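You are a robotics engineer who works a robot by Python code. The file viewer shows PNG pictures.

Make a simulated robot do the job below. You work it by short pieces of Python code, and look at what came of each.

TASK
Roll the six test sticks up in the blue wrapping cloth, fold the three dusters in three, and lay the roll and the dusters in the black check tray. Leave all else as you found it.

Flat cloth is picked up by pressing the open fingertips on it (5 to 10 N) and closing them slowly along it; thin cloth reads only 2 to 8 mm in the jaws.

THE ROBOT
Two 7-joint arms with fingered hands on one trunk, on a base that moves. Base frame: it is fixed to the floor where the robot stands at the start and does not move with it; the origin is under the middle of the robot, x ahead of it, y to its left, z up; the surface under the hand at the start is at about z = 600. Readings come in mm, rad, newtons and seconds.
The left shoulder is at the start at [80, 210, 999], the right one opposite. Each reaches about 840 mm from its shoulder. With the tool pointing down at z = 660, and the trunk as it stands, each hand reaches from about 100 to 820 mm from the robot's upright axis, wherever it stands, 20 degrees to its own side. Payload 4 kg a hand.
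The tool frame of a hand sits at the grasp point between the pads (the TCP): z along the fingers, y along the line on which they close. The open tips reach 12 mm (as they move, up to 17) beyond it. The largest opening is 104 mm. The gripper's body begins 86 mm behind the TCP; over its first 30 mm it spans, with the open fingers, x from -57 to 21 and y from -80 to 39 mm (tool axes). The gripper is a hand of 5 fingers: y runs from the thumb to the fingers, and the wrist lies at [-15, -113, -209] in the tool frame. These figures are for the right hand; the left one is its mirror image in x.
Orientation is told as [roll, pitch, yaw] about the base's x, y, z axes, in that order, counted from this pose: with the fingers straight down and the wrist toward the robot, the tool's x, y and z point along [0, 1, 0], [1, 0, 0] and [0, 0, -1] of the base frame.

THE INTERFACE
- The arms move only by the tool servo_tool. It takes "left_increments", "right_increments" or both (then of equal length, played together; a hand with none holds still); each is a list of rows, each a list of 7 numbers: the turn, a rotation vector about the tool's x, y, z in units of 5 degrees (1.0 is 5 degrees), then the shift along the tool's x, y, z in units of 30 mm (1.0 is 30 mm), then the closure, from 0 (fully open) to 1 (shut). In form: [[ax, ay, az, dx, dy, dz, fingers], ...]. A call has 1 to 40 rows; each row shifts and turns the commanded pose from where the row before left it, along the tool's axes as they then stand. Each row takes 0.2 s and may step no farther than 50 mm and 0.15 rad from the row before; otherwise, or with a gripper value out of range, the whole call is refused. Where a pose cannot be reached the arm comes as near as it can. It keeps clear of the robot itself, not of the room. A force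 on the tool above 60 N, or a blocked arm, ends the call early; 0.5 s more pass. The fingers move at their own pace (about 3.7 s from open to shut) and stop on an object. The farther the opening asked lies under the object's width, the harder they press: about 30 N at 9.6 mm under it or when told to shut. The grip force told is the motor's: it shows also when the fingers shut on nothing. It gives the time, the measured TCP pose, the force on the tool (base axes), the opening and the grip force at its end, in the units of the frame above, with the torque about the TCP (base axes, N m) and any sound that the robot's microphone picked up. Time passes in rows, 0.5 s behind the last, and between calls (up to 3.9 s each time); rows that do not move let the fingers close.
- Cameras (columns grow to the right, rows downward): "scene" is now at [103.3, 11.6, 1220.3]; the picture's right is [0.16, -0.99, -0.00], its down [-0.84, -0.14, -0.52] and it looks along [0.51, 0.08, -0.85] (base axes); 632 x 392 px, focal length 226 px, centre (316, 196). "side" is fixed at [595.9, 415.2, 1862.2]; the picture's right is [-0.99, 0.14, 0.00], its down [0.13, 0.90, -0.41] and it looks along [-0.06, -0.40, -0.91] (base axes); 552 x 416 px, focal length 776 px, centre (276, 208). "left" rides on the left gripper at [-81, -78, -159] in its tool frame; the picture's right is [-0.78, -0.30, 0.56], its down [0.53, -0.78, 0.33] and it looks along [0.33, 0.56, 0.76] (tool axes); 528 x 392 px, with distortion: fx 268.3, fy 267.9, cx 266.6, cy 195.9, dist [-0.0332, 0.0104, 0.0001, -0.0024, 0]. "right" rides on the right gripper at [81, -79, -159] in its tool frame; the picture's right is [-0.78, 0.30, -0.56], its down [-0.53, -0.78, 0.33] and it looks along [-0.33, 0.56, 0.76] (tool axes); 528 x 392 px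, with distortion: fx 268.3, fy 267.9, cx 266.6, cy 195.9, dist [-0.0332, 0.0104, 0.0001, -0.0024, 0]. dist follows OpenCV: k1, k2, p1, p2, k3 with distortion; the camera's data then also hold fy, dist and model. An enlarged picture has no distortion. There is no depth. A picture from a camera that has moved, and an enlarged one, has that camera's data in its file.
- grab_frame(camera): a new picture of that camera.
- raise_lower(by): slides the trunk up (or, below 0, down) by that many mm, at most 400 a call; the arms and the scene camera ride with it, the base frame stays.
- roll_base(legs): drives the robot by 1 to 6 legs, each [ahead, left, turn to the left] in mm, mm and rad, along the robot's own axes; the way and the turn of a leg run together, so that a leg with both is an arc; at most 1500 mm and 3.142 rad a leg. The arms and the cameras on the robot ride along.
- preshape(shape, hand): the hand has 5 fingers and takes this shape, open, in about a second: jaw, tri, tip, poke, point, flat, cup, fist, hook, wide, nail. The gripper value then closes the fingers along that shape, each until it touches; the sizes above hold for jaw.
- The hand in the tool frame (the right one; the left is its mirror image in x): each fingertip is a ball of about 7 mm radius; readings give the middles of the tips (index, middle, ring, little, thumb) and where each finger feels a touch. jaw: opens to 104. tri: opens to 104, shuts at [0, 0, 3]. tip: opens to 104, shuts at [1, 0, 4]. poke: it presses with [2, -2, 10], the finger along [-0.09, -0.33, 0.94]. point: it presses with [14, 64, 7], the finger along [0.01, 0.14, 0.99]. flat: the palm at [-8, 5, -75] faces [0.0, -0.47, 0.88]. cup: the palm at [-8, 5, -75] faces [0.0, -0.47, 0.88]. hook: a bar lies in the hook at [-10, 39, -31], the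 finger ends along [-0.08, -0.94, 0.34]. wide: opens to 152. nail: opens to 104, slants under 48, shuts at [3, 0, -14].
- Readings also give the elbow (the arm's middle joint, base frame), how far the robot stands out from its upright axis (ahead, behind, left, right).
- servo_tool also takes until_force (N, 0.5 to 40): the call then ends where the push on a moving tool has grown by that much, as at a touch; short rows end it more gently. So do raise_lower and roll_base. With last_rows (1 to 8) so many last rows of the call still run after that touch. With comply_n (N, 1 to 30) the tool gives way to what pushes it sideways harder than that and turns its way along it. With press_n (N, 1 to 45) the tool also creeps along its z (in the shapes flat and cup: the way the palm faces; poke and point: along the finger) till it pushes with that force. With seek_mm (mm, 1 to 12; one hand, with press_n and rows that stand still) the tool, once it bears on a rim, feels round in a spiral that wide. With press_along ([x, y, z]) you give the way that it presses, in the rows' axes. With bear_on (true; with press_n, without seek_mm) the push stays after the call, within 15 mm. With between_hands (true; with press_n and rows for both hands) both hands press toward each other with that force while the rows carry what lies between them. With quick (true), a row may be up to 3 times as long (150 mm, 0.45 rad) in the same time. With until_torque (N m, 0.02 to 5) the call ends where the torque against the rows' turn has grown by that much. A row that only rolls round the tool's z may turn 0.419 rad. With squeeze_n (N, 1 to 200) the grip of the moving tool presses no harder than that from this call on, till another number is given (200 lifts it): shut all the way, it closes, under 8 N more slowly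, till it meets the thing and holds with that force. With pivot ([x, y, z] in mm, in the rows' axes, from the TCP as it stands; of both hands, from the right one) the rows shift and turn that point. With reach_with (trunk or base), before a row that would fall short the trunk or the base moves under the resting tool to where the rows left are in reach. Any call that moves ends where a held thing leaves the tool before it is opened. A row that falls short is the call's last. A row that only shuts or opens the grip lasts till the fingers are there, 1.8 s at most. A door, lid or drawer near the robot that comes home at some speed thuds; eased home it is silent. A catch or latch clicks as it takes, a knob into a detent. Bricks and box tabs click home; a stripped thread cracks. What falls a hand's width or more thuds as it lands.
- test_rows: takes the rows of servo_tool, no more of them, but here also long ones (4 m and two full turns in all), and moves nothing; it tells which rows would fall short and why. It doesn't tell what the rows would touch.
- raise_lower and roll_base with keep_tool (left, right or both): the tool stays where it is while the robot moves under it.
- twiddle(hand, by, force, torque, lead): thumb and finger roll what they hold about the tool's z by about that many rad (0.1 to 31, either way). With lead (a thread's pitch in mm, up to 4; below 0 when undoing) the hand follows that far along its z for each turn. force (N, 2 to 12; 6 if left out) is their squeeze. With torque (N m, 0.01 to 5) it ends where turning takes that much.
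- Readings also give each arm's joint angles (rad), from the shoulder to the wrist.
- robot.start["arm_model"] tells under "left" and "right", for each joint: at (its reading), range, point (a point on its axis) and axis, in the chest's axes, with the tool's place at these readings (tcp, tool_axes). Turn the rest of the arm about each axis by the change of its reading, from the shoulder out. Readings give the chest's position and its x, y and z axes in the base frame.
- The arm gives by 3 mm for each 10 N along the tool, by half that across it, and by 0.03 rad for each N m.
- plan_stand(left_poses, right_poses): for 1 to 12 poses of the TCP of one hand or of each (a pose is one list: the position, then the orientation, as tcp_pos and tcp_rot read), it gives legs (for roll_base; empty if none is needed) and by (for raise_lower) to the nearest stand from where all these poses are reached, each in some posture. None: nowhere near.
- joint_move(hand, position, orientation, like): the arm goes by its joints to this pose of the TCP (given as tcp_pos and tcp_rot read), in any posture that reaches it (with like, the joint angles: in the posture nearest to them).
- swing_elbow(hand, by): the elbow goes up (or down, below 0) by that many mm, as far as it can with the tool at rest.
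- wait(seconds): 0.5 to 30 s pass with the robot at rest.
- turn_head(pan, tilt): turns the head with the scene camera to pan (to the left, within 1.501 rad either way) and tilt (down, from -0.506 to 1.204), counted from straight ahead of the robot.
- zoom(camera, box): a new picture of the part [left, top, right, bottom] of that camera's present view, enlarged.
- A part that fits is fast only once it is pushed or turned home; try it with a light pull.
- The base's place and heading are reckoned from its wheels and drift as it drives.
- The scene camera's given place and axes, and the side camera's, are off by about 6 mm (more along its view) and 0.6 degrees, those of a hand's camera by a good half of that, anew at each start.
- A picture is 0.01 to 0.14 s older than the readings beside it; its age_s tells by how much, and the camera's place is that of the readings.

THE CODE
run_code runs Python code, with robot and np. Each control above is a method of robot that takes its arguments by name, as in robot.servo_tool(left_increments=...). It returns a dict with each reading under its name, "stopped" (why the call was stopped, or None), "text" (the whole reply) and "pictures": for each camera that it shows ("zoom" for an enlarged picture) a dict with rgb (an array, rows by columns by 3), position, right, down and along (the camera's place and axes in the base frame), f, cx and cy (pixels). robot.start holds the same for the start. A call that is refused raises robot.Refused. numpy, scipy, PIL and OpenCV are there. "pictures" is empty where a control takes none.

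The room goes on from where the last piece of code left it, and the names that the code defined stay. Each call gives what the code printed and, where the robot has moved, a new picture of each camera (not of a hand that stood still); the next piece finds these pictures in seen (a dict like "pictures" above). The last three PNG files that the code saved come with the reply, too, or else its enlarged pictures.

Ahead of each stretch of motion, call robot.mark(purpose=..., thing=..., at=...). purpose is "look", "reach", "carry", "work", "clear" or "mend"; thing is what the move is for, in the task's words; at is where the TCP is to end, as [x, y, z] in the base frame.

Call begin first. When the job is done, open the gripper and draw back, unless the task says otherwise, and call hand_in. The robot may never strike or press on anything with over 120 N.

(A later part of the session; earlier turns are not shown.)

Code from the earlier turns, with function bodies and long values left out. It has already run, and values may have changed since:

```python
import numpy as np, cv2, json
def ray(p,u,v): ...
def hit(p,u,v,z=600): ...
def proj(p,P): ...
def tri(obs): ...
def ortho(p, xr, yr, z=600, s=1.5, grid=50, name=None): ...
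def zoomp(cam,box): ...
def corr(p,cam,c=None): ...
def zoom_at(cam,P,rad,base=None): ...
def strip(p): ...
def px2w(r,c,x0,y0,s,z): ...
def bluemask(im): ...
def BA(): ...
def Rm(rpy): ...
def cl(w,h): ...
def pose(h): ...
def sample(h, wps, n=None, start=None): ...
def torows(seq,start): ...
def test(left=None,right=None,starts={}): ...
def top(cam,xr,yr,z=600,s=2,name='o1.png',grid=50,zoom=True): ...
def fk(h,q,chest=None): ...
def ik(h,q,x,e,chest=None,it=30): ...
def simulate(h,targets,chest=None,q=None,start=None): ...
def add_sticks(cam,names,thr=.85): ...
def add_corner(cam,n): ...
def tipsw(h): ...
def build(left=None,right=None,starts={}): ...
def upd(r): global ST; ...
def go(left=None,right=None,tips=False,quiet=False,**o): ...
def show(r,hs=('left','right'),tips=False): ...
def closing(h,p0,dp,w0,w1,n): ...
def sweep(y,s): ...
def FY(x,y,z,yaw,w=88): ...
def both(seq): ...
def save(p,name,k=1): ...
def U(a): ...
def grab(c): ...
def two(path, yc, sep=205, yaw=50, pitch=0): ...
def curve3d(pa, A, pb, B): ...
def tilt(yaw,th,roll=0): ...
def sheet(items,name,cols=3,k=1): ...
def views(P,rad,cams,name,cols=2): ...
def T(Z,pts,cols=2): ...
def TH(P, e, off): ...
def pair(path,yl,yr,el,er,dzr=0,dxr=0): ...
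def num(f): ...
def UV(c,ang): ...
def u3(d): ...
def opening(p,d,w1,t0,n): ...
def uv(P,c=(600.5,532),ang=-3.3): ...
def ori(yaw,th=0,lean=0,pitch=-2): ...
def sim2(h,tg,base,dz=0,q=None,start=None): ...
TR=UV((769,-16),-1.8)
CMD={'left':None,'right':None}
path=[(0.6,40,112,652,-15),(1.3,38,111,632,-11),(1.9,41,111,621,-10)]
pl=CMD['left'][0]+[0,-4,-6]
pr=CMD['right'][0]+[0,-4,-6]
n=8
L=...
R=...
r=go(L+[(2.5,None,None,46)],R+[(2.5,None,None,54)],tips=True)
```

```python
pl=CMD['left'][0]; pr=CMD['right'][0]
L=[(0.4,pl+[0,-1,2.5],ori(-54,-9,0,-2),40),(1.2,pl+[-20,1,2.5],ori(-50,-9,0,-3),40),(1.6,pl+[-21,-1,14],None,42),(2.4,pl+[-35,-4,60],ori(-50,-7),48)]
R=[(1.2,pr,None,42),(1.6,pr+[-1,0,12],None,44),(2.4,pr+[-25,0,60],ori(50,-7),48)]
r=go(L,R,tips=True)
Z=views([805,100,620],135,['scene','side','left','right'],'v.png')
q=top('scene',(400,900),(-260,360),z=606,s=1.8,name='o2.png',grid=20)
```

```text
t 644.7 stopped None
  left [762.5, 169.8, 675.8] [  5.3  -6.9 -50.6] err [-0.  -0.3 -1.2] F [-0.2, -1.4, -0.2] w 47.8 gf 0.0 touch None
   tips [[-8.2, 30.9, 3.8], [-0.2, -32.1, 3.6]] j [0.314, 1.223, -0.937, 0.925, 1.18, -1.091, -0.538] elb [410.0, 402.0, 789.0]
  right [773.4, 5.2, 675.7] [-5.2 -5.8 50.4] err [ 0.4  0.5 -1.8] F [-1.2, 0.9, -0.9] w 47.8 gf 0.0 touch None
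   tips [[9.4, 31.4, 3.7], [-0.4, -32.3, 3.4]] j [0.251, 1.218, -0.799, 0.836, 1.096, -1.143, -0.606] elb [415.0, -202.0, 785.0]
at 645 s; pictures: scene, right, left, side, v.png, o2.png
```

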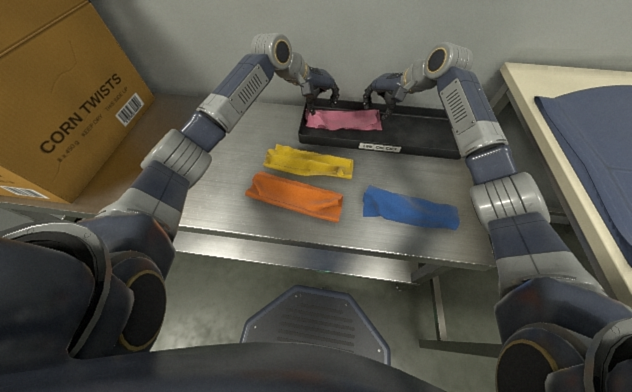

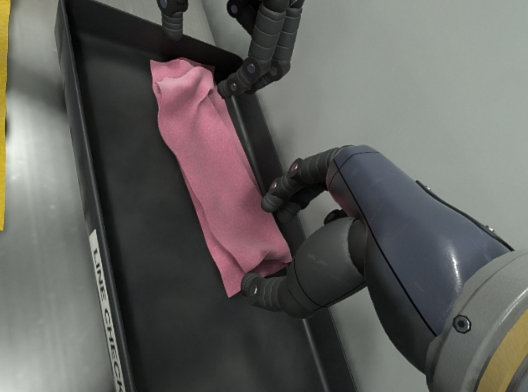

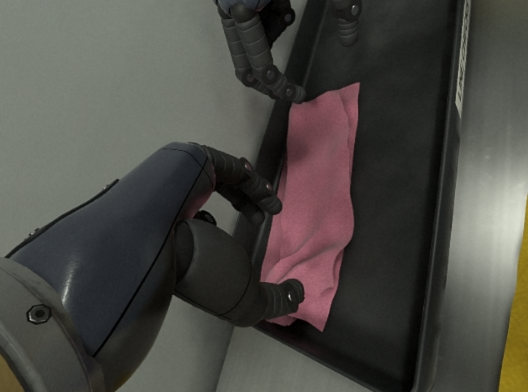

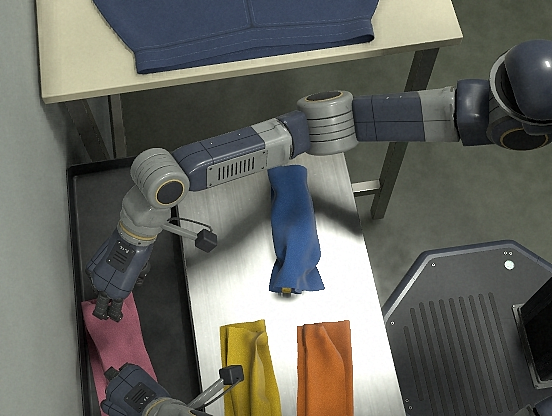

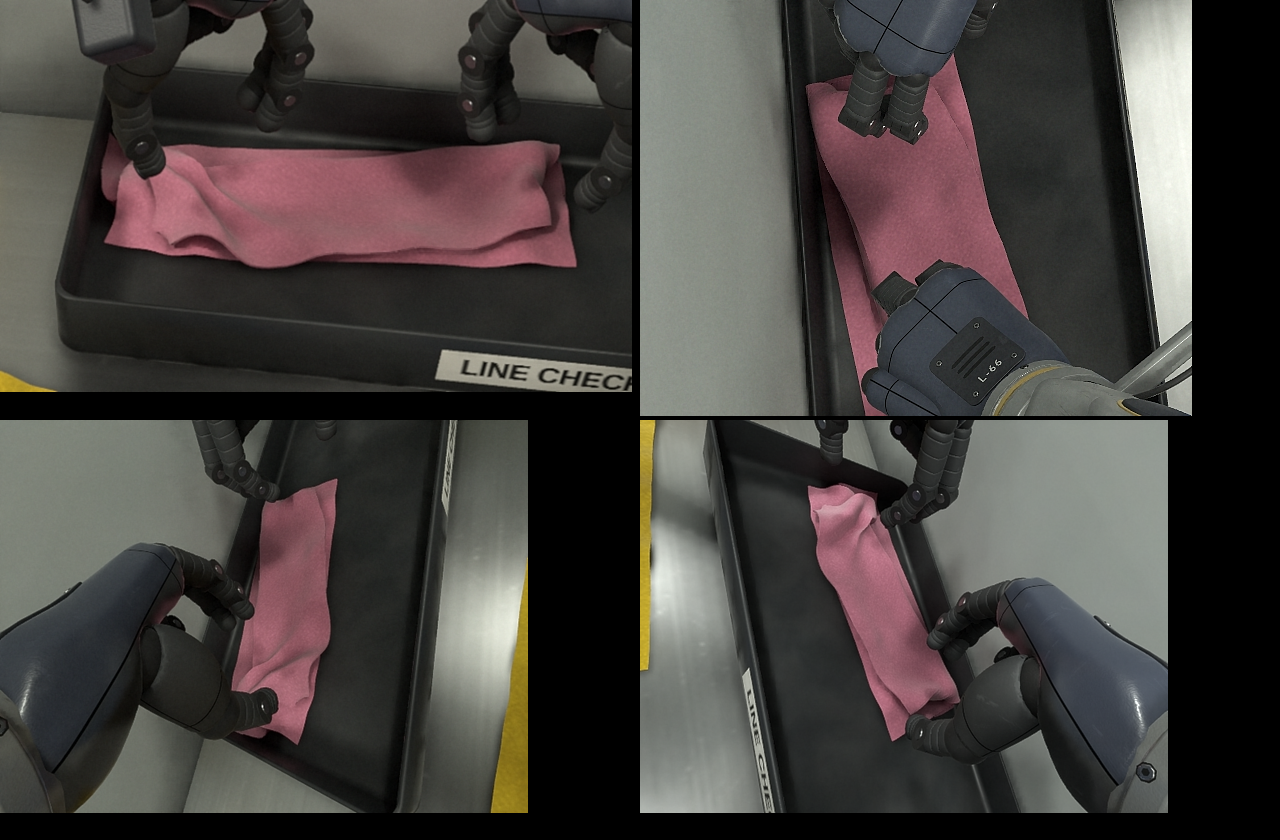

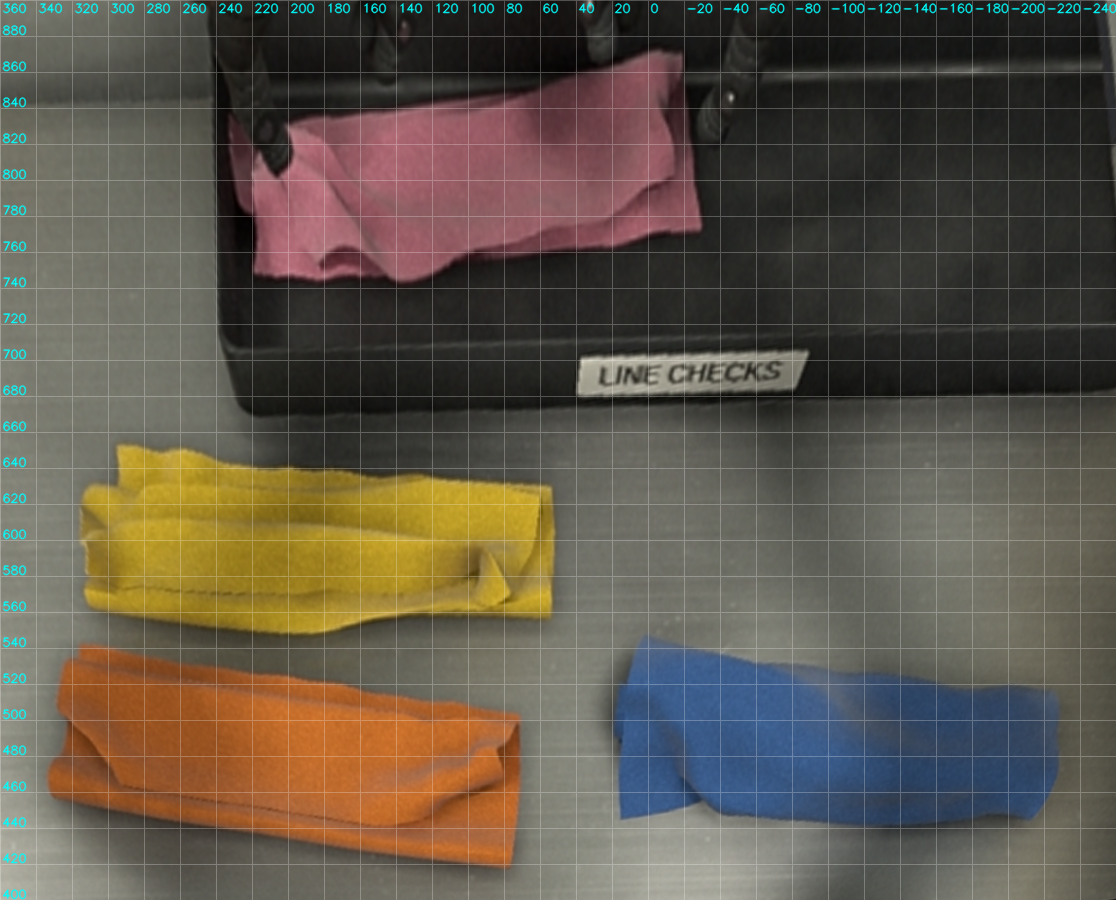

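```python
CMD={'left':None,'right':None}
robot.mark(purpose='reach',thing='yellow duster',at=[591,90,612])
tL=np.array([592,275,0.]); tR=np.array([591,90.5,0.])
L=[(1.0,[660,240,680],ori(-50,-2),54),(1.8,tL+[0,0,645],[0,-1.5,-50],54),(2.6,tL+[0,0,613],[0,-1.5,-50],54),(3.0,None,None,54)]
R=[(1.0,[665,62,680],ori(47,-2),54),(1.8,tR+[0,0,645],[0,-1.7,45],54),(2.6,tR+[0,0,613],[0,-1.7,45],54),(3.0,None,None,54)]
r=go(L,R,tips=True)
print(r['left_ft_torque'],r['right_ft_torque'])
Z=views([595,180,610],140,['scene','side','left','right'],'v.png')
```

```text
t 648.1 stopped None
  left [591.5, 274.6, 615.3] [  0.1  -1.4 -49.7] err [-0.5 -0.4  2.3] F [0.4, -2.3, 7.4] w 53.5 gf 0.0 touch None
   tips [[-9.4, 34.2, 4.5], [-0.1, -34.8, 3.2]] j [0.901, 0.857, -1.087, 1.6, 1.115, -1.351, -0.482] elb [274.0, 485.0, 699.0]
  right [591.3, 92.2, 615.2] [-0.1 -2.  45. ] err [0.3 1.7 2.2] F [-1.3, 0.5, 5.8] w 55.4 gf 0.1 touch None
   tips [[9.2, 33.4, 4.4], [0.0, -35.5, 4.2]] j [0.368, 0.817, -1.025, 1.593, 0.716, -1.295, 0.038] elb [342.0, -211.0, 689.0]
[0.4, 0.22, 0.29] [-0.2, -0.26, -0.01]
at 648 s; pictures: scene, right, left, side, v.png
```

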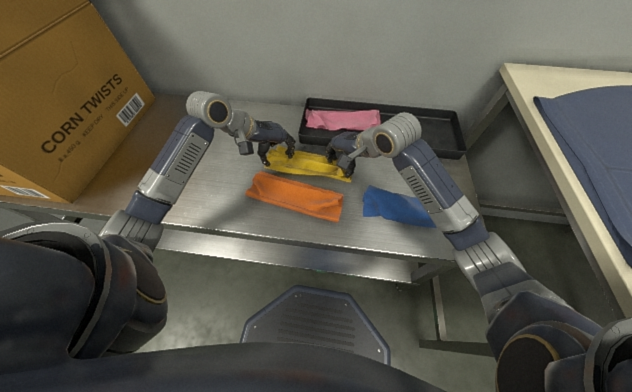

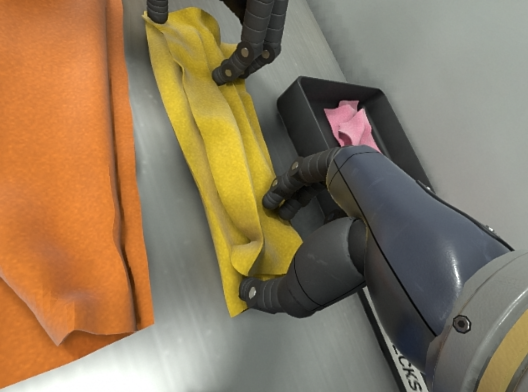

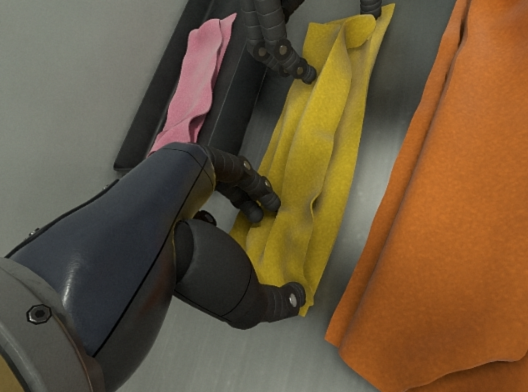

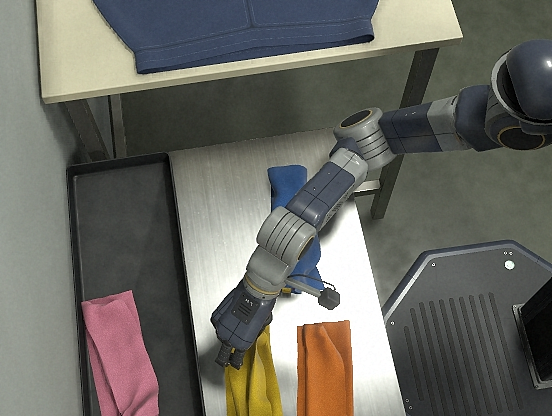

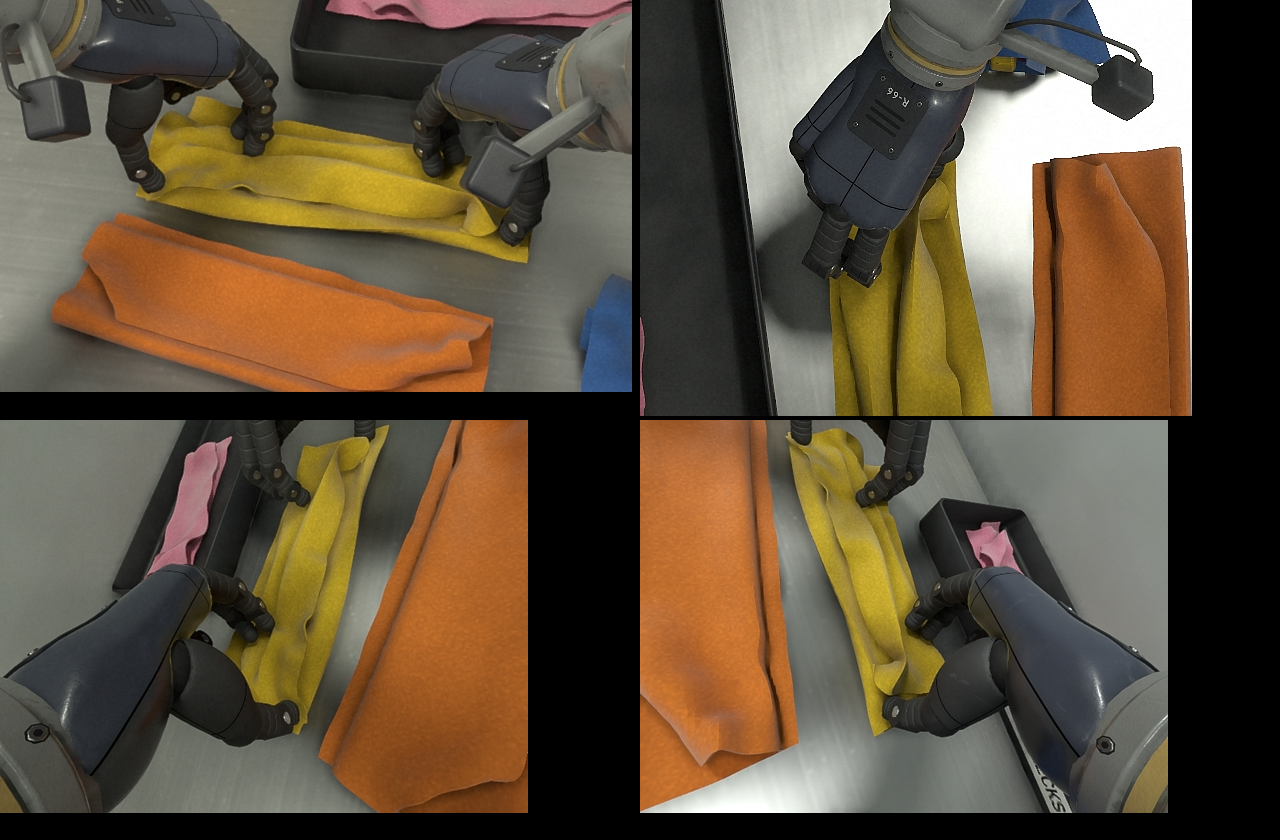

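```python
n=8
def pin(t,yaw,z0,w0,w1,sh,p0=-1.2):
    return [(0.4,t+[0,0,z0],[0,p0,yaw],w0)]+[(0.4+(k+1)*.2,t+[0,0,z0-1.0*(k+1)/n]+sh*u3(yaw)*(k+1)/n,[0,p0-0.6*(k+1)/n,yaw],w0+(w1-w0)*(k+1)/n) for k in range(n)]
r=go(pin(tL,-50,611.3,54,28,9),pin(tR,45,611.0,54,28,9,-1.7),tips=True)
Z=views([595,180,610],140,['scene','side','left','right'],'v.png')
```

```text
t 650.6 stopped None
  left [597.7, 267.7, 612.6] [  0.2  -1.7 -49.8] err [-0.1 -0.4  2.3] F [0.6, -3.6, 5.7] w 24.3 gf 3.6 touch None
   tips [[-7.5, 17.7, 2.8], [-0.3, -8.6, -0.3]] j [0.873, 0.859, -1.086, 1.58, 1.107, -1.332, -0.476] elb [279.0, 482.0, 699.0]
  right [597.8, 98.6, 611.7] [ 0.1 -3.2 44.9] err [0.4 1.7 1.7] F [0.1, -0.6, 4.5] w 24.0 gf 4.5 touch None
   tips [[6.7, 18.3, 3.3], [0.6, -6.5, -0.9]] j [0.354, 0.812, -1.021, 1.569, 0.71, -1.257, 0.031] elb [342.0, -208.0, 688.0]
at 651 s; pictures: scene, right, left, side, v.png
```

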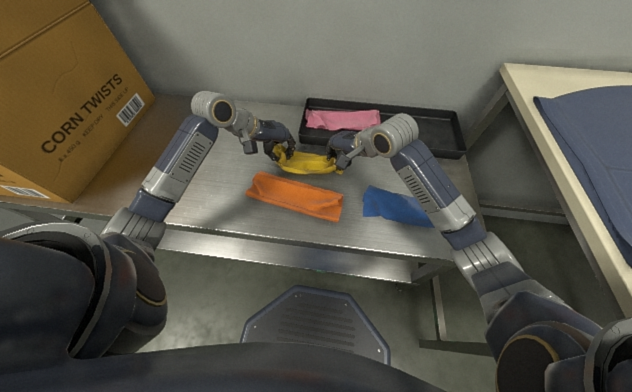

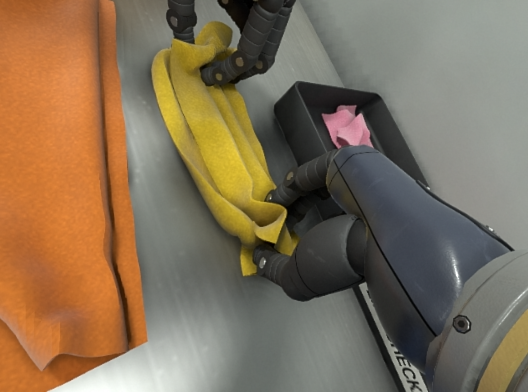

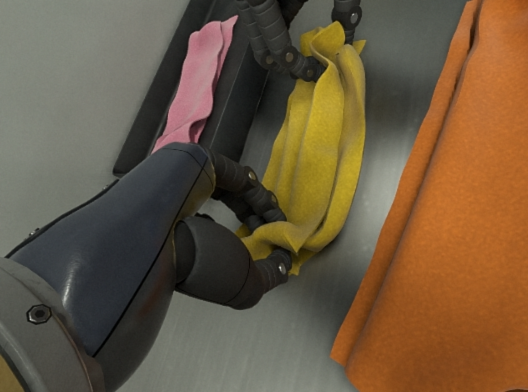

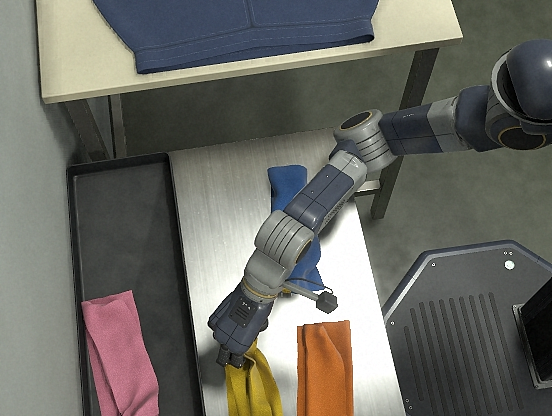

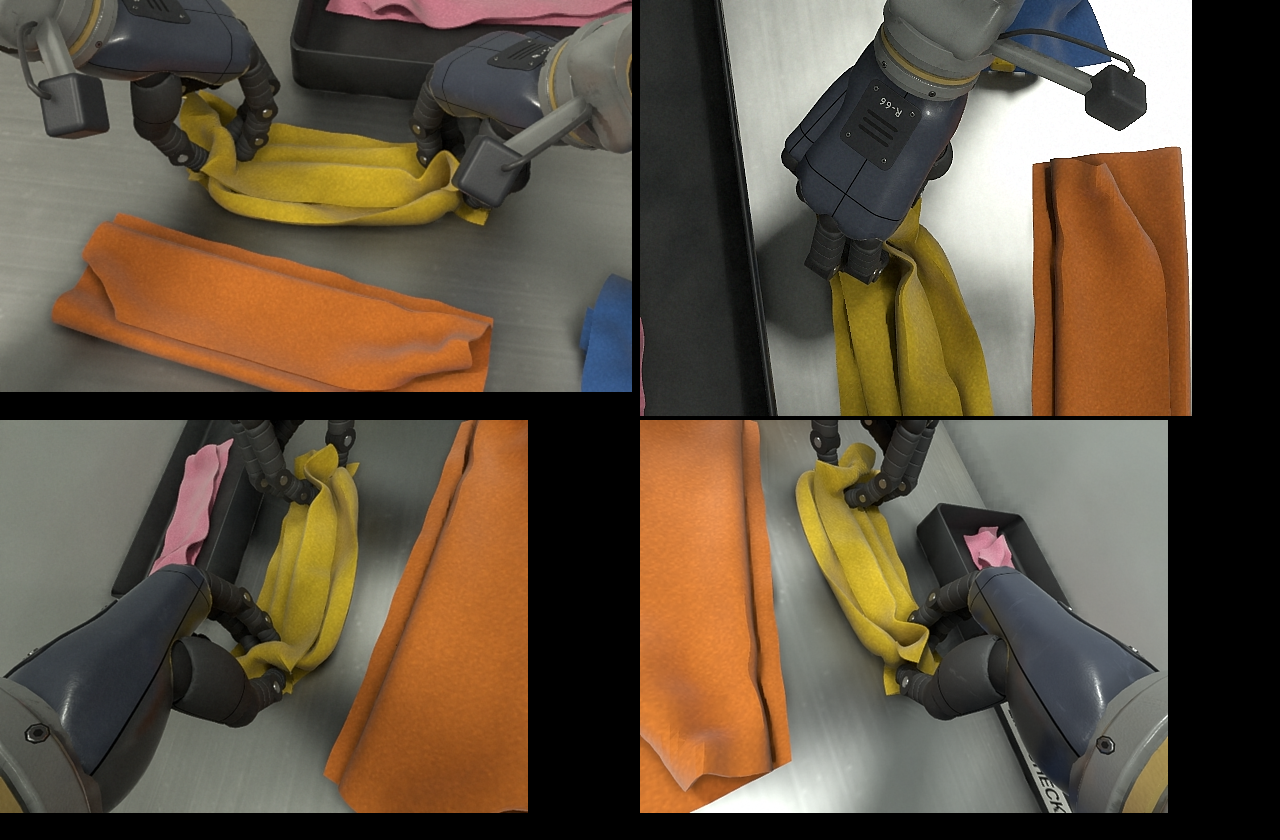

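```python
pl=CMD['left'][0]; pr=CMD['right'][0]
r=go([(0.4,pl+2*u3(-50),None,16),(0.6,None,None,0),(1.0,None,None,0)],[(0.4,pr+2*u3(45),None,16),(0.6,None,None,0),(1.0,None,None,0)],tips=True,squeeze_n=12)
path=[(0.5,-163,205,630,0,0),(1.2,-150,185,690,-2,0),(2.2,-70,60,695,-8,-5),(3.2,15,-70,685,-16,-14),(3.9,42,-112,662,-20,-20),(4.6,40,-113,636,-20,-20)]
L=[(t,TR(u,v+83,z),ori(-50,th,le*0.3),None) for t,u,v,z,th,le in path]
R=[(t,TR(u,v-83,z),ori(45,th*0.75,le),None) for t,u,v,z,th,le in path]
L[0]=(0.5,pl+[2,-2,20],None,None); R[0]=(0.5,pr+[2,2,20],None,None)
simulate('left',[(np.round(w[1]),w[2]) for w in L[1:]]+[(np.round(TR(42,-30,618)),ori(-50,-18,-6))])
simulate('right',[(np.round(w[1]),w[2]) for w in R[1:]]+[(np.round(TR(42,-196,618)),ori(45,-12,-20))])
_=test(L,R,CMD)
```

```text
t 653.0 stopped None
  left [599.0, 266.4, 613.0] [  0.2  -1.8 -49.7] err [-0.1 -0.2  2.7] F [1.6, -1.3, 6.9] w 12.7 gf 12.2 touch None
   tips [[-9.1, 12.5, 2.8], [-1.0, -3.9, 0.1]] j [0.867, 0.86, -1.084, 1.576, 1.107, -1.33, -0.473] elb [280.0, 481.0, 699.0]
  right [599.0, 99.9, 613.0] [ 0. -3. 45.] err [0.2 1.6 3. ] F [-0.6, -0.3, 4.8] w 11.6 gf 11.8 touch None
   tips [[9.1, 12.4, 4.7], [0.2, -4.7, 0.5]] j [0.346, 0.819, -1.018, 1.562, 0.714, -1.258, 0.033] elb [344.0, -207.0, 690.0]
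[611. 247. 690.] [  1.5  -3.3 -50.1] err 0.000 elbow [320. 487. 738.] wrist [538. 349. 893.] q [ 0.76  1.03 -0.99  1.59  1.18 -1.4  -0.34]
[695. 125. 695.] [  5.2  -8.3 -50.6] err 0.000 elbow [394. 415. 767.] wrist [601. 233. 886.] q [ 0.37  1.14 -0.99  1.28  1.05 -1.15 -0.25]
[784.  -3. 685.] [  9.9 -15.3 -52.1] err 0.000 elbow [434. 298. 805.] wrist [666. 114. 856.] q [-0.07  1.28 -0.95  0.69  1.04 -0.78 -0.38]
[812. -44. 662.] [ 12.2 -19.1 -53.3] err 0.000 elbow [432. 243. 815.] wrist [684.  79. 821.] q [-0.26  1.32 -0.88  0.35  1.15 -0.58 -0.61]
[810. -45. 636.] [ 12.2 -19.1 -53.3] err 0.000 elbow [427. 238. 805.] wrist [682.  78. 795.] q [-0.28  1.28 -0.86  0.31  1.18 -0.53 -0.67]
[812. -45. 618.] [ 10.5 -17.9 -52.8] err 0.000 elbow [425. 217. 814.] wrist [689.  78. 782.] q [-0.35  1.32 -0.78  0.13  1.29 -0.52 -0.85]
[616.  81. 690.] [-1.1 -3.1 45. ] err 0.000 elbow [ 378. -213.  731.] wrist [536. -15. 893.] q [ 0.33  1.   -0.92  1.55  0.84 -1.4   0.04]
[700. -41. 695.] [-7.8 -2.7 45.1] err 0.000 elbow [ 375. -251.  754.] wrist [ 603. -119.  899.] q [ 0.47  1.1  -0.85  1.3   0.95 -1.33 -0.35]
[ 789. -168.  685.] [-18.3  -0.7  44. ] err 0.000 elbow [ 389. -262.  791.] wrist [ 670. -212.  887.] q [ 0.49  1.24 -0.82  0.86  0.98 -1.15 -0.76]
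[ 817. -210.  662.] [-24.6   1.1  42.5] err 0.000 elbow [ 394. -258.  796.] wrist [ 686. -230.  861.] q [ 0.46  1.25 -0.84  0.7   0.94 -1.01 -0.88]
[ 815. -211.  636.] [-24.6   1.1  42.5] err 0.000 elbow [ 389. -256.  783.] wrist [ 684. -231.  835.] q [ 0.47  1.21 -0.85  0.7   0.94 -0.97 -0.89]
[ 817. -211.  618.] [-22.6   3.3  42.6] err 0.000 elbow [ 398. -245.  790.] wrist [ 697. -231.  823.] q [ 0.42  1.23 -0.84  0.57  0.97 -0.97 -0.94]
every row is in reach
left fingertips at the last pose, as now bent (base frame): [[813.0, -61.0, 634.0], [824.0, -49.0, 638.0], [804.0, -16.0, 698.0], [810.0, -8.0, 705.0], [808.0, -42.0, 633.0]]
right fingertips at the last pose, as now bent (base frame): [[820.0, -197.0, 627.0], [830.0, -210.0, 636.0], [810.0, -211.0, 705.0], [815.0, -217.0, 714.0], [812.0, -212.0, 634.0]]
at 653 s; pictures: scene, right, left, side
```

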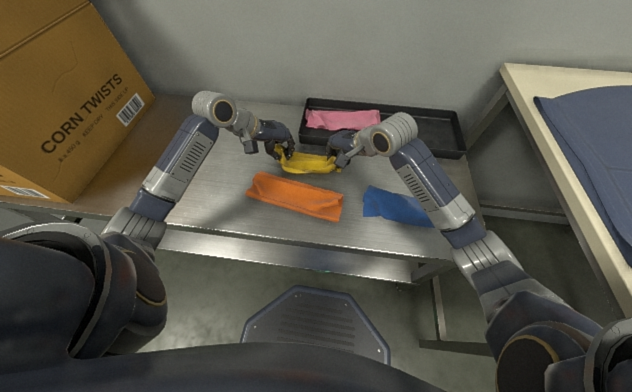

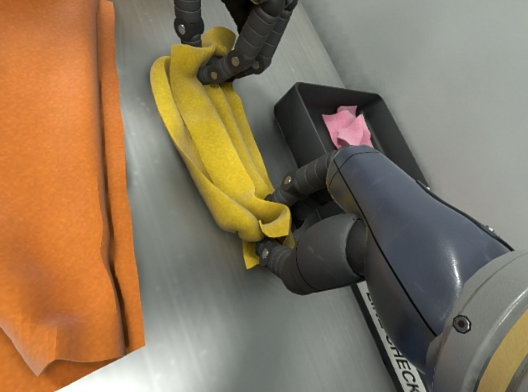

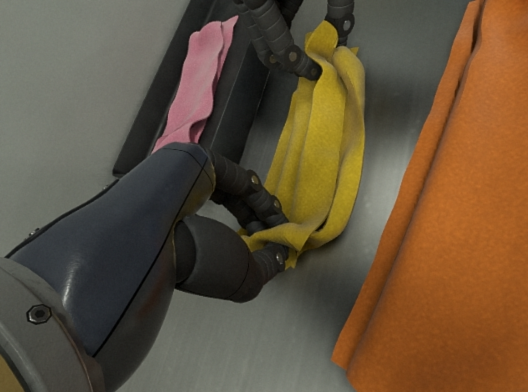

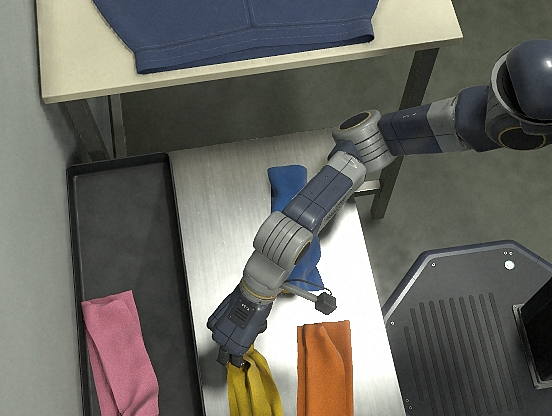

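```python
path=[(1.2,-150,190,690,-2,-1,0),(2.2,-40,115,695,-9,-6,-4),(3.0,28,15,685,-16,-10,-14),(3.7,42,-75,672,-20,-11,-22),(4.3,42,-110,655,-21,-11,-25),(4.9,40,-112,636,-21,-11,-25)]
L=[(0.5,pl+[2,-2,20],None,None)]+[(t,TR(u,v+83,z),ori(-50,thl,le*0.3),None) for t,u,v,z,thl,thr,le in path]
R=[(0.5,pr+[2,2,20],None,None)]+[(t,TR(u,v-83,z),ori(45,thr,le),None) for t,u,v,z,thl,thr,le in path]
simulate('left',[(np.round(w[1]),w[2]) for w in L[1:]]+[(np.round(TR(41,-29,618)),ori(-50,-21,-7))])
simulate('right',[(np.round(w[1]),w[2]) for w in R[1:]]+[(np.round(TR(41,-195,618)),ori(45,-11,-24))])
_=test(L,R,CMD)
```

```text
[610. 252. 690.] [  1.5  -3.3 -50.1] err 0.000 elbow [317. 489. 737.] wrist [537. 354. 893.] q [ 0.78  1.03 -0.99  1.59  1.18 -1.41 -0.35]
[723. 181. 695.] [  6.2  -8.7 -50.7] err 0.000 elbow [387. 431. 772.] wrist [626. 287. 885.] q [ 0.44  1.16 -0.95  1.18  1.14 -1.14 -0.44]
[794.  83. 685.] [  9.9 -15.3 -52.1] err 0.000 elbow [425. 351. 791.] wrist [676. 200. 856.] q [ 0.12  1.23 -0.92  0.79  1.13 -0.85 -0.53]
[811.  -7. 672.] [ 11.8 -19.6 -53.4] err 0.000 elbow [433. 282. 802.] wrist [683. 118. 830.] q [-0.12  1.27 -0.9   0.53  1.14 -0.64 -0.58]
[812. -42. 655.] [ 12.1 -20.8 -53.8] err 0.000 elbow [430. 249. 805.] wrist [682.  86. 809.] q [-0.24  1.28 -0.87  0.38  1.19 -0.55 -0.66]
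[810. -44. 636.] [ 12.1 -20.8 -53.8] err 0.000 elbow [426. 245. 798.] wrist [680.  84. 790.] q [-0.26  1.26 -0.86  0.35  1.21 -0.51 -0.7 ]
[811. -44. 618.] [ 12.4 -20.5 -53.8] err 0.000 elbow [423. 236. 796.] wrist [681.  82. 773.] q [-0.29  1.25 -0.83  0.28  1.25 -0.48 -0.79]
[616.  86. 690.] [-0.7 -2.7 45. ] err 0.000 elbow [ 381. -210.  733.] wrist [538. -10. 894.] q [ 0.31  1.01 -0.92  1.54  0.84 -1.4   0.05]
[728.  15. 695.] [-7.1 -3.4 45.1] err 0.000 elbow [ 403. -215.  771.] wrist [632. -66. 897.] q [ 0.31  1.16 -0.85  1.13  0.92 -1.25 -0.3 ]
[799. -83. 685.] [-16.9   0.7  44. ] err 0.000 elbow [ 415. -221.  804.] wrist [ 687. -127.  891.] q [ 0.31  1.28 -0.86  0.8   0.92 -1.14 -0.6 ]
[ 816. -173.  672.] [-23.4   5.4  42.2] err 0.000 elbow [ 411. -238.  813.] wrist [ 700. -185.  880.] q [ 0.37  1.31 -0.88  0.66  0.91 -1.09 -0.77]
[ 817. -208.  655.] [-25.6   7.3  41.3] err 0.000 elbow [ 407. -245.  810.] wrist [ 700. -208.  863.] q [ 0.4   1.3  -0.89  0.62  0.89 -1.05 -0.83]
[ 815. -210.  636.] [-25.6   7.3  41.3] err 0.000 elbow [ 403. -245.  800.] wrist [ 698. -210.  844.] q [ 0.41  1.26 -0.9   0.62  0.89 -1.01 -0.84]
[ 816. -210.  618.] [-24.8   6.7  41.6] err 0.000 elbow [ 402. -242.  794.] wrist [ 700. -214.  826.] q [ 0.4   1.24 -0.89  0.58  0.9  -0.98 -0.87]
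every row is in reach
left fingertips at the last pose, as now bent (base frame): [[813.0, -59.0, 634.0], [824.0, -48.0, 638.0], [803.0, -13.0, 697.0], [810.0, -5.0, 704.0], [808.0, -41.0, 633.0]]
right fingertips at the last pose, as now bent (base frame): [[820.0, -197.0, 626.0], [829.0, -209.0, 634.0], [814.0, -204.0, 704.0], [820.0, -209.0, 714.0], [811.0, -211.0, 635.0]]
at 653 s; pictures: scene, side
```

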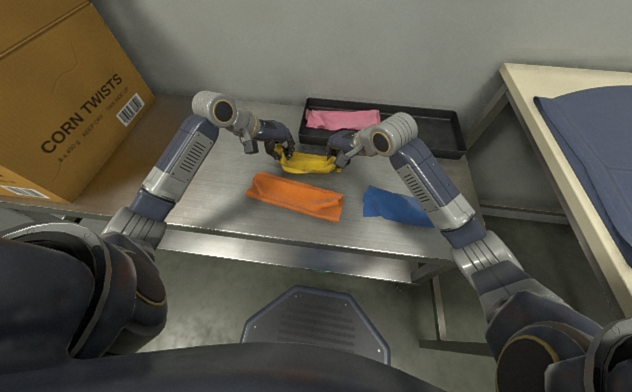

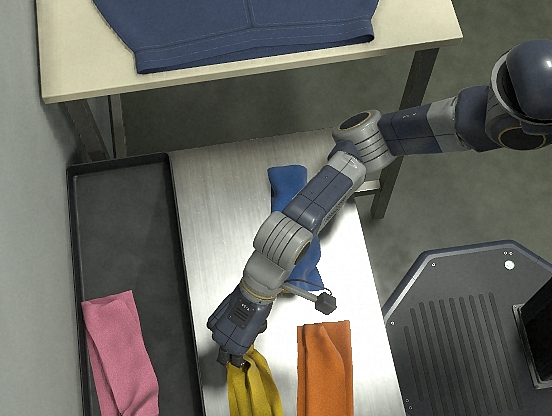

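```python
robot.mark(purpose='carry',thing='yellow duster',at=TR(41,-195,622))
r=go(L,R,tips=True)
Z=views([810,-130,620],140,['scene','side','left','right'],'v.png')
```

```text
t 658.2 stopped None
  left [811.2, -44.2, 634.0] [ 12.1 -20.7 -53.5] err [ 1.2 -0.5 -3. ] F [0.9, -2.3, 1.3] w 12.2 gf 12.0 touch None
   tips [[-8.6, 12.5, 2.6], [-1.0, -3.9, 0.1]] j [-0.241, 1.251, -0.873, 0.387, 1.169, -0.517, -0.649] elb [427.0, 249.0, 795.0]
  right [814.5, -209.5, 634.5] [-25.6   7.1  41.4] err [-0.7  0.1 -2.5] F [-3.8, 2.8, 0.8] w 8.9 gf 12.0 touch None
   tips [[8.5, 12.3, 4.4], [1.1, -3.9, 1.3]] j [0.424, 1.251, -0.895, 0.667, 0.871, -1.026, -0.822] elb [400.0, -249.0, 796.0]
at 658 s; pictures: scene, right, left, side, v.png
```

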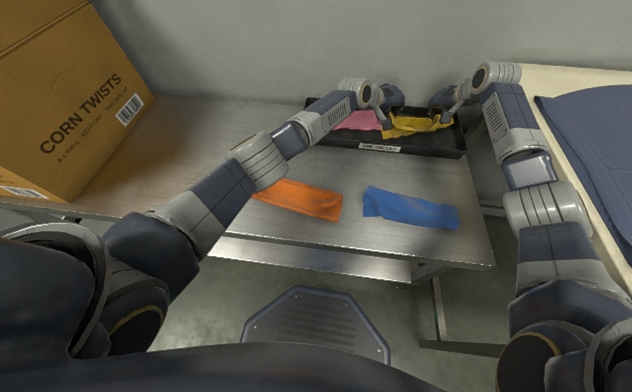

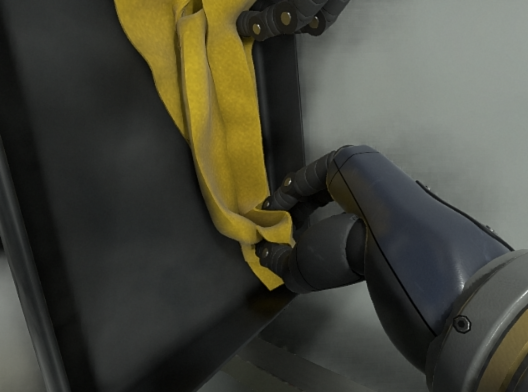

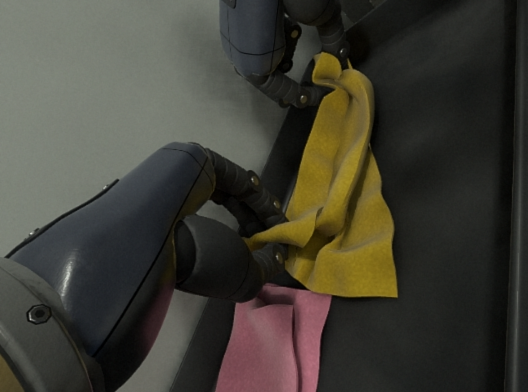

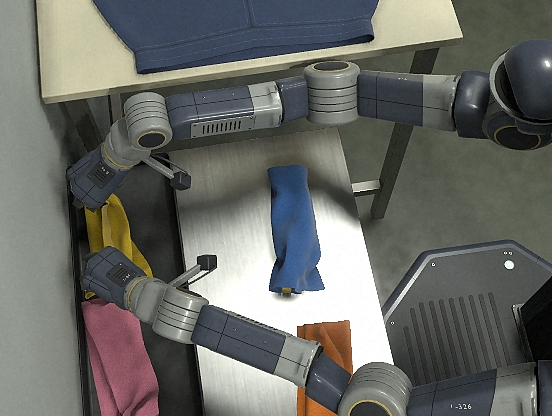

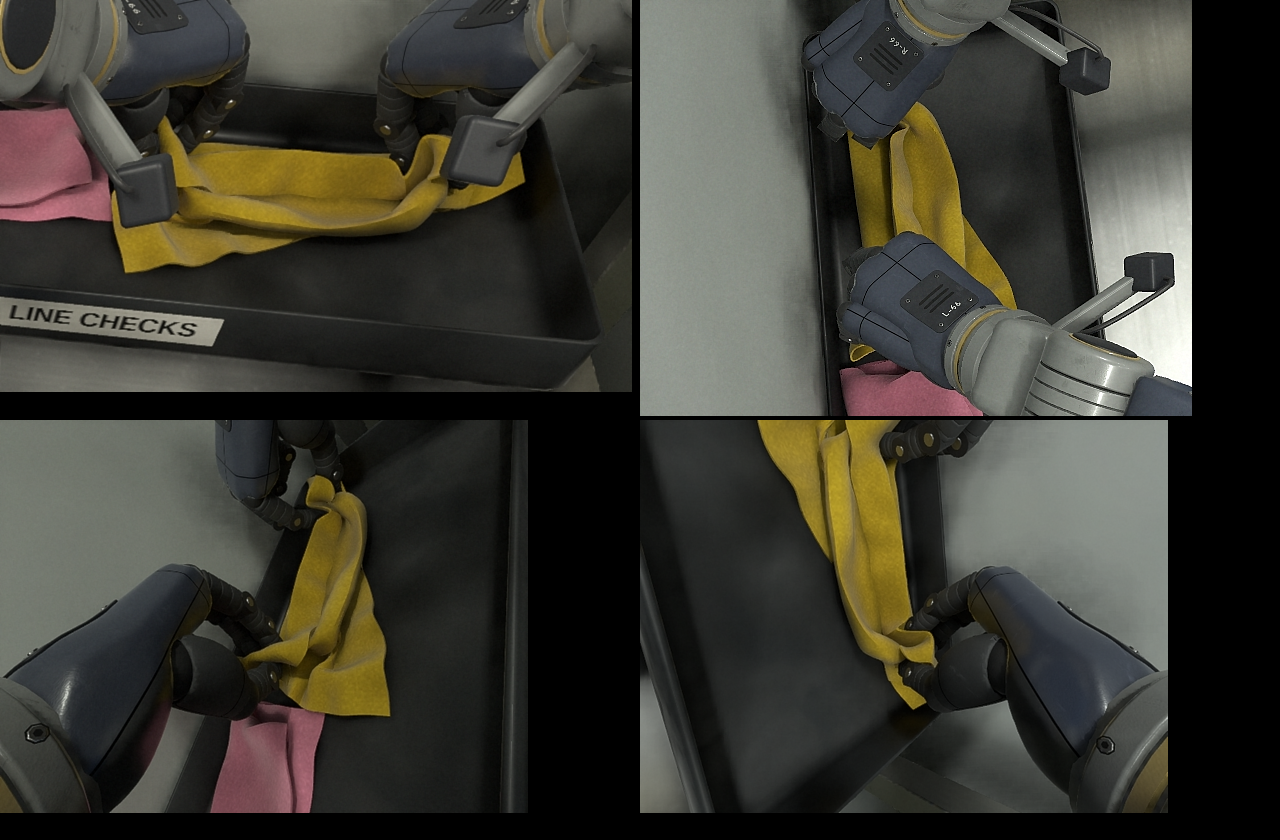

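```python
z=zoom_at('left',[785,-70,615],70); save(z,'p1.png',2)
z=zoom_at('scene',[785,-110,615],100); save(z,'p2.png',2)
z=zoom_at('right',[800,-170,615],80); save(z,'p3.png',2)
```

```text
at 658 s; pictures: p1.png, p2.png, p3.png
```

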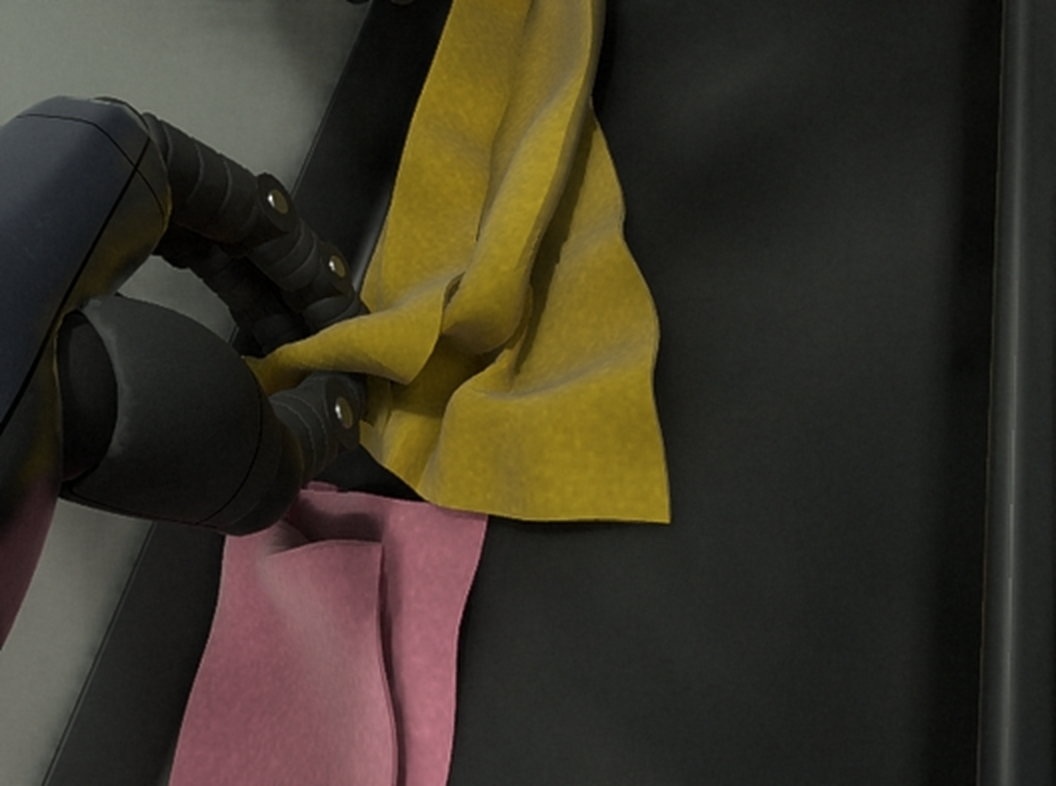

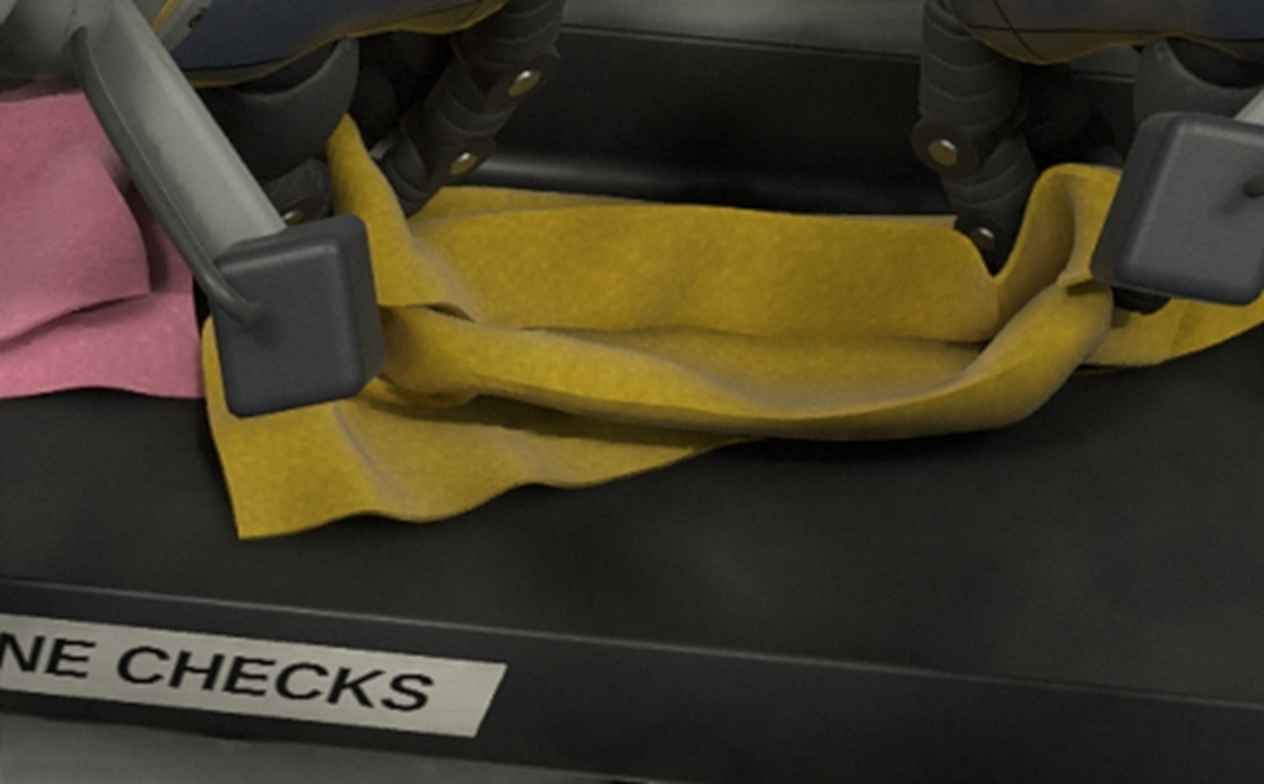

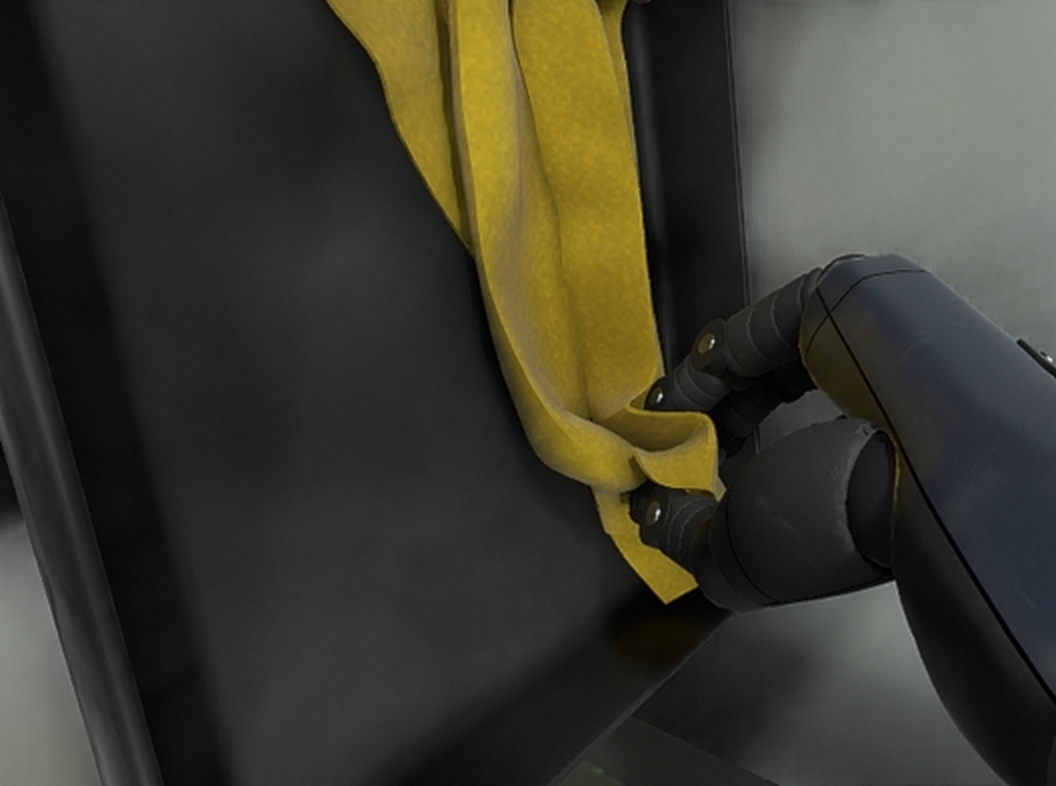

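```python
path=[(1.0,42,-110,700,-20,-11,-25),(2.0,40,-105,780,-17,-11,-22),(2.9,30,-90,848,-14,-10,-16),(4.0,5,20,858,-8,-7,-6),(5.0,-12,112,855,-4,-4,0)]
L=[(t,TR(u,v+83,z),ori(-50,thl,le*0.3),None) for t,u,v,z,thl,thr,le in path]
R=[(t,TR(u,v-83,z),ori(45,thr,le),None) for t,u,v,z,thl,thr,le in path]
simulate('left',[(np.round(w[1]),w[2]) for w in L])
simulate('right',[(np.round(w[1]),w[2]) for w in R])
_=test(L,R,CMD)
```

```text
[812. -42. 700.] [ 11.3 -20.3 -53.5] err 0.000 elbow [438. 255. 823.] wrist [685.  86. 856.] q [-0.21  1.35 -0.89  0.45  1.14 -0.65 -0.55]
[810. -37. 780.] [  9.3 -17.8 -52.6] err 0.000 elbow [447. 249. 873.] wrist [690.  88. 944.] q [-0.22  1.52 -0.87  0.39  1.16 -0.83 -0.5 ]
[799. -22. 848.] [  7.9 -14.6 -51.7] err 0.000 elbow [447. 245. 919.] wrist [ 687.   97. 1022.] q [-0.23  1.67 -0.87  0.33  1.17 -1.   -0.47]
[771.  87. 858.] [  5.   -8.5 -50.6] err 0.000 elbow [451. 331. 905.] wrist [ 678.  196. 1049.] q [ 0.05  1.63 -0.84  0.65  1.22 -1.27 -0.41]
[751. 179. 855.] [  3.1  -4.6 -50.2] err 0.000 elbow [439. 388. 895.] wrist [ 671.  281. 1055.] q [ 0.25  1.6  -0.8   0.77  1.28 -1.42 -0.47]
[ 817. -208.  700.] [-25.6   7.3  41.3] err 0.000 elbow [ 413. -249.  829.] wrist [ 700. -208.  908.] q [ 0.41  1.37 -0.87  0.65  0.9  -1.14 -0.81]
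[ 815. -203.  780.] [-23.4   5.4  42.2] err 0.000 elbow [ 423. -247.  872.] wrist [ 699. -215.  988.] q [ 0.39  1.52 -0.81  0.6   0.97 -1.26 -0.83]
[ 804. -188.  848.] [-18.4   2.1  43.6] err 0.000 elbow [ 427. -240.  913.] wrist [ 692. -224. 1055.] q [ 0.36  1.66 -0.74  0.51  1.05 -1.38 -0.84]
[776. -79. 858.] [-9.2 -2.7 45. ] err 0.000 elbow [ 435. -221.  895.] wrist [ 676. -153. 1061.] q [ 0.3   1.6  -0.7   0.71  1.1  -1.45 -0.57]
[756.  13. 855.] [-2.8 -4.8 45.2] err 0.000 elbow [ 444. -189.  883.] wrist [ 667.  -83. 1054.] q [ 0.19  1.56 -0.7   0.78  1.1  -1.44 -0.37]
every row is in reach
left fingertips at the last pose, as now bent (base frame): [[752.0, 163.0, 850.0], [765.0, 174.0, 852.0], [762.0, 200.0, 919.0], [770.0, 207.0, 924.0], [748.0, 180.0, 853.0]]
right fingertips at the last pose, as now bent (base frame): [[758.0, 26.0, 850.0], [769.0, 13.0, 852.0], [764.0, -12.0, 919.0], [770.0, -21.0, 924.0], [752.0, 10.0, 852.0]]
at 658 s; pictures: scene, side
```

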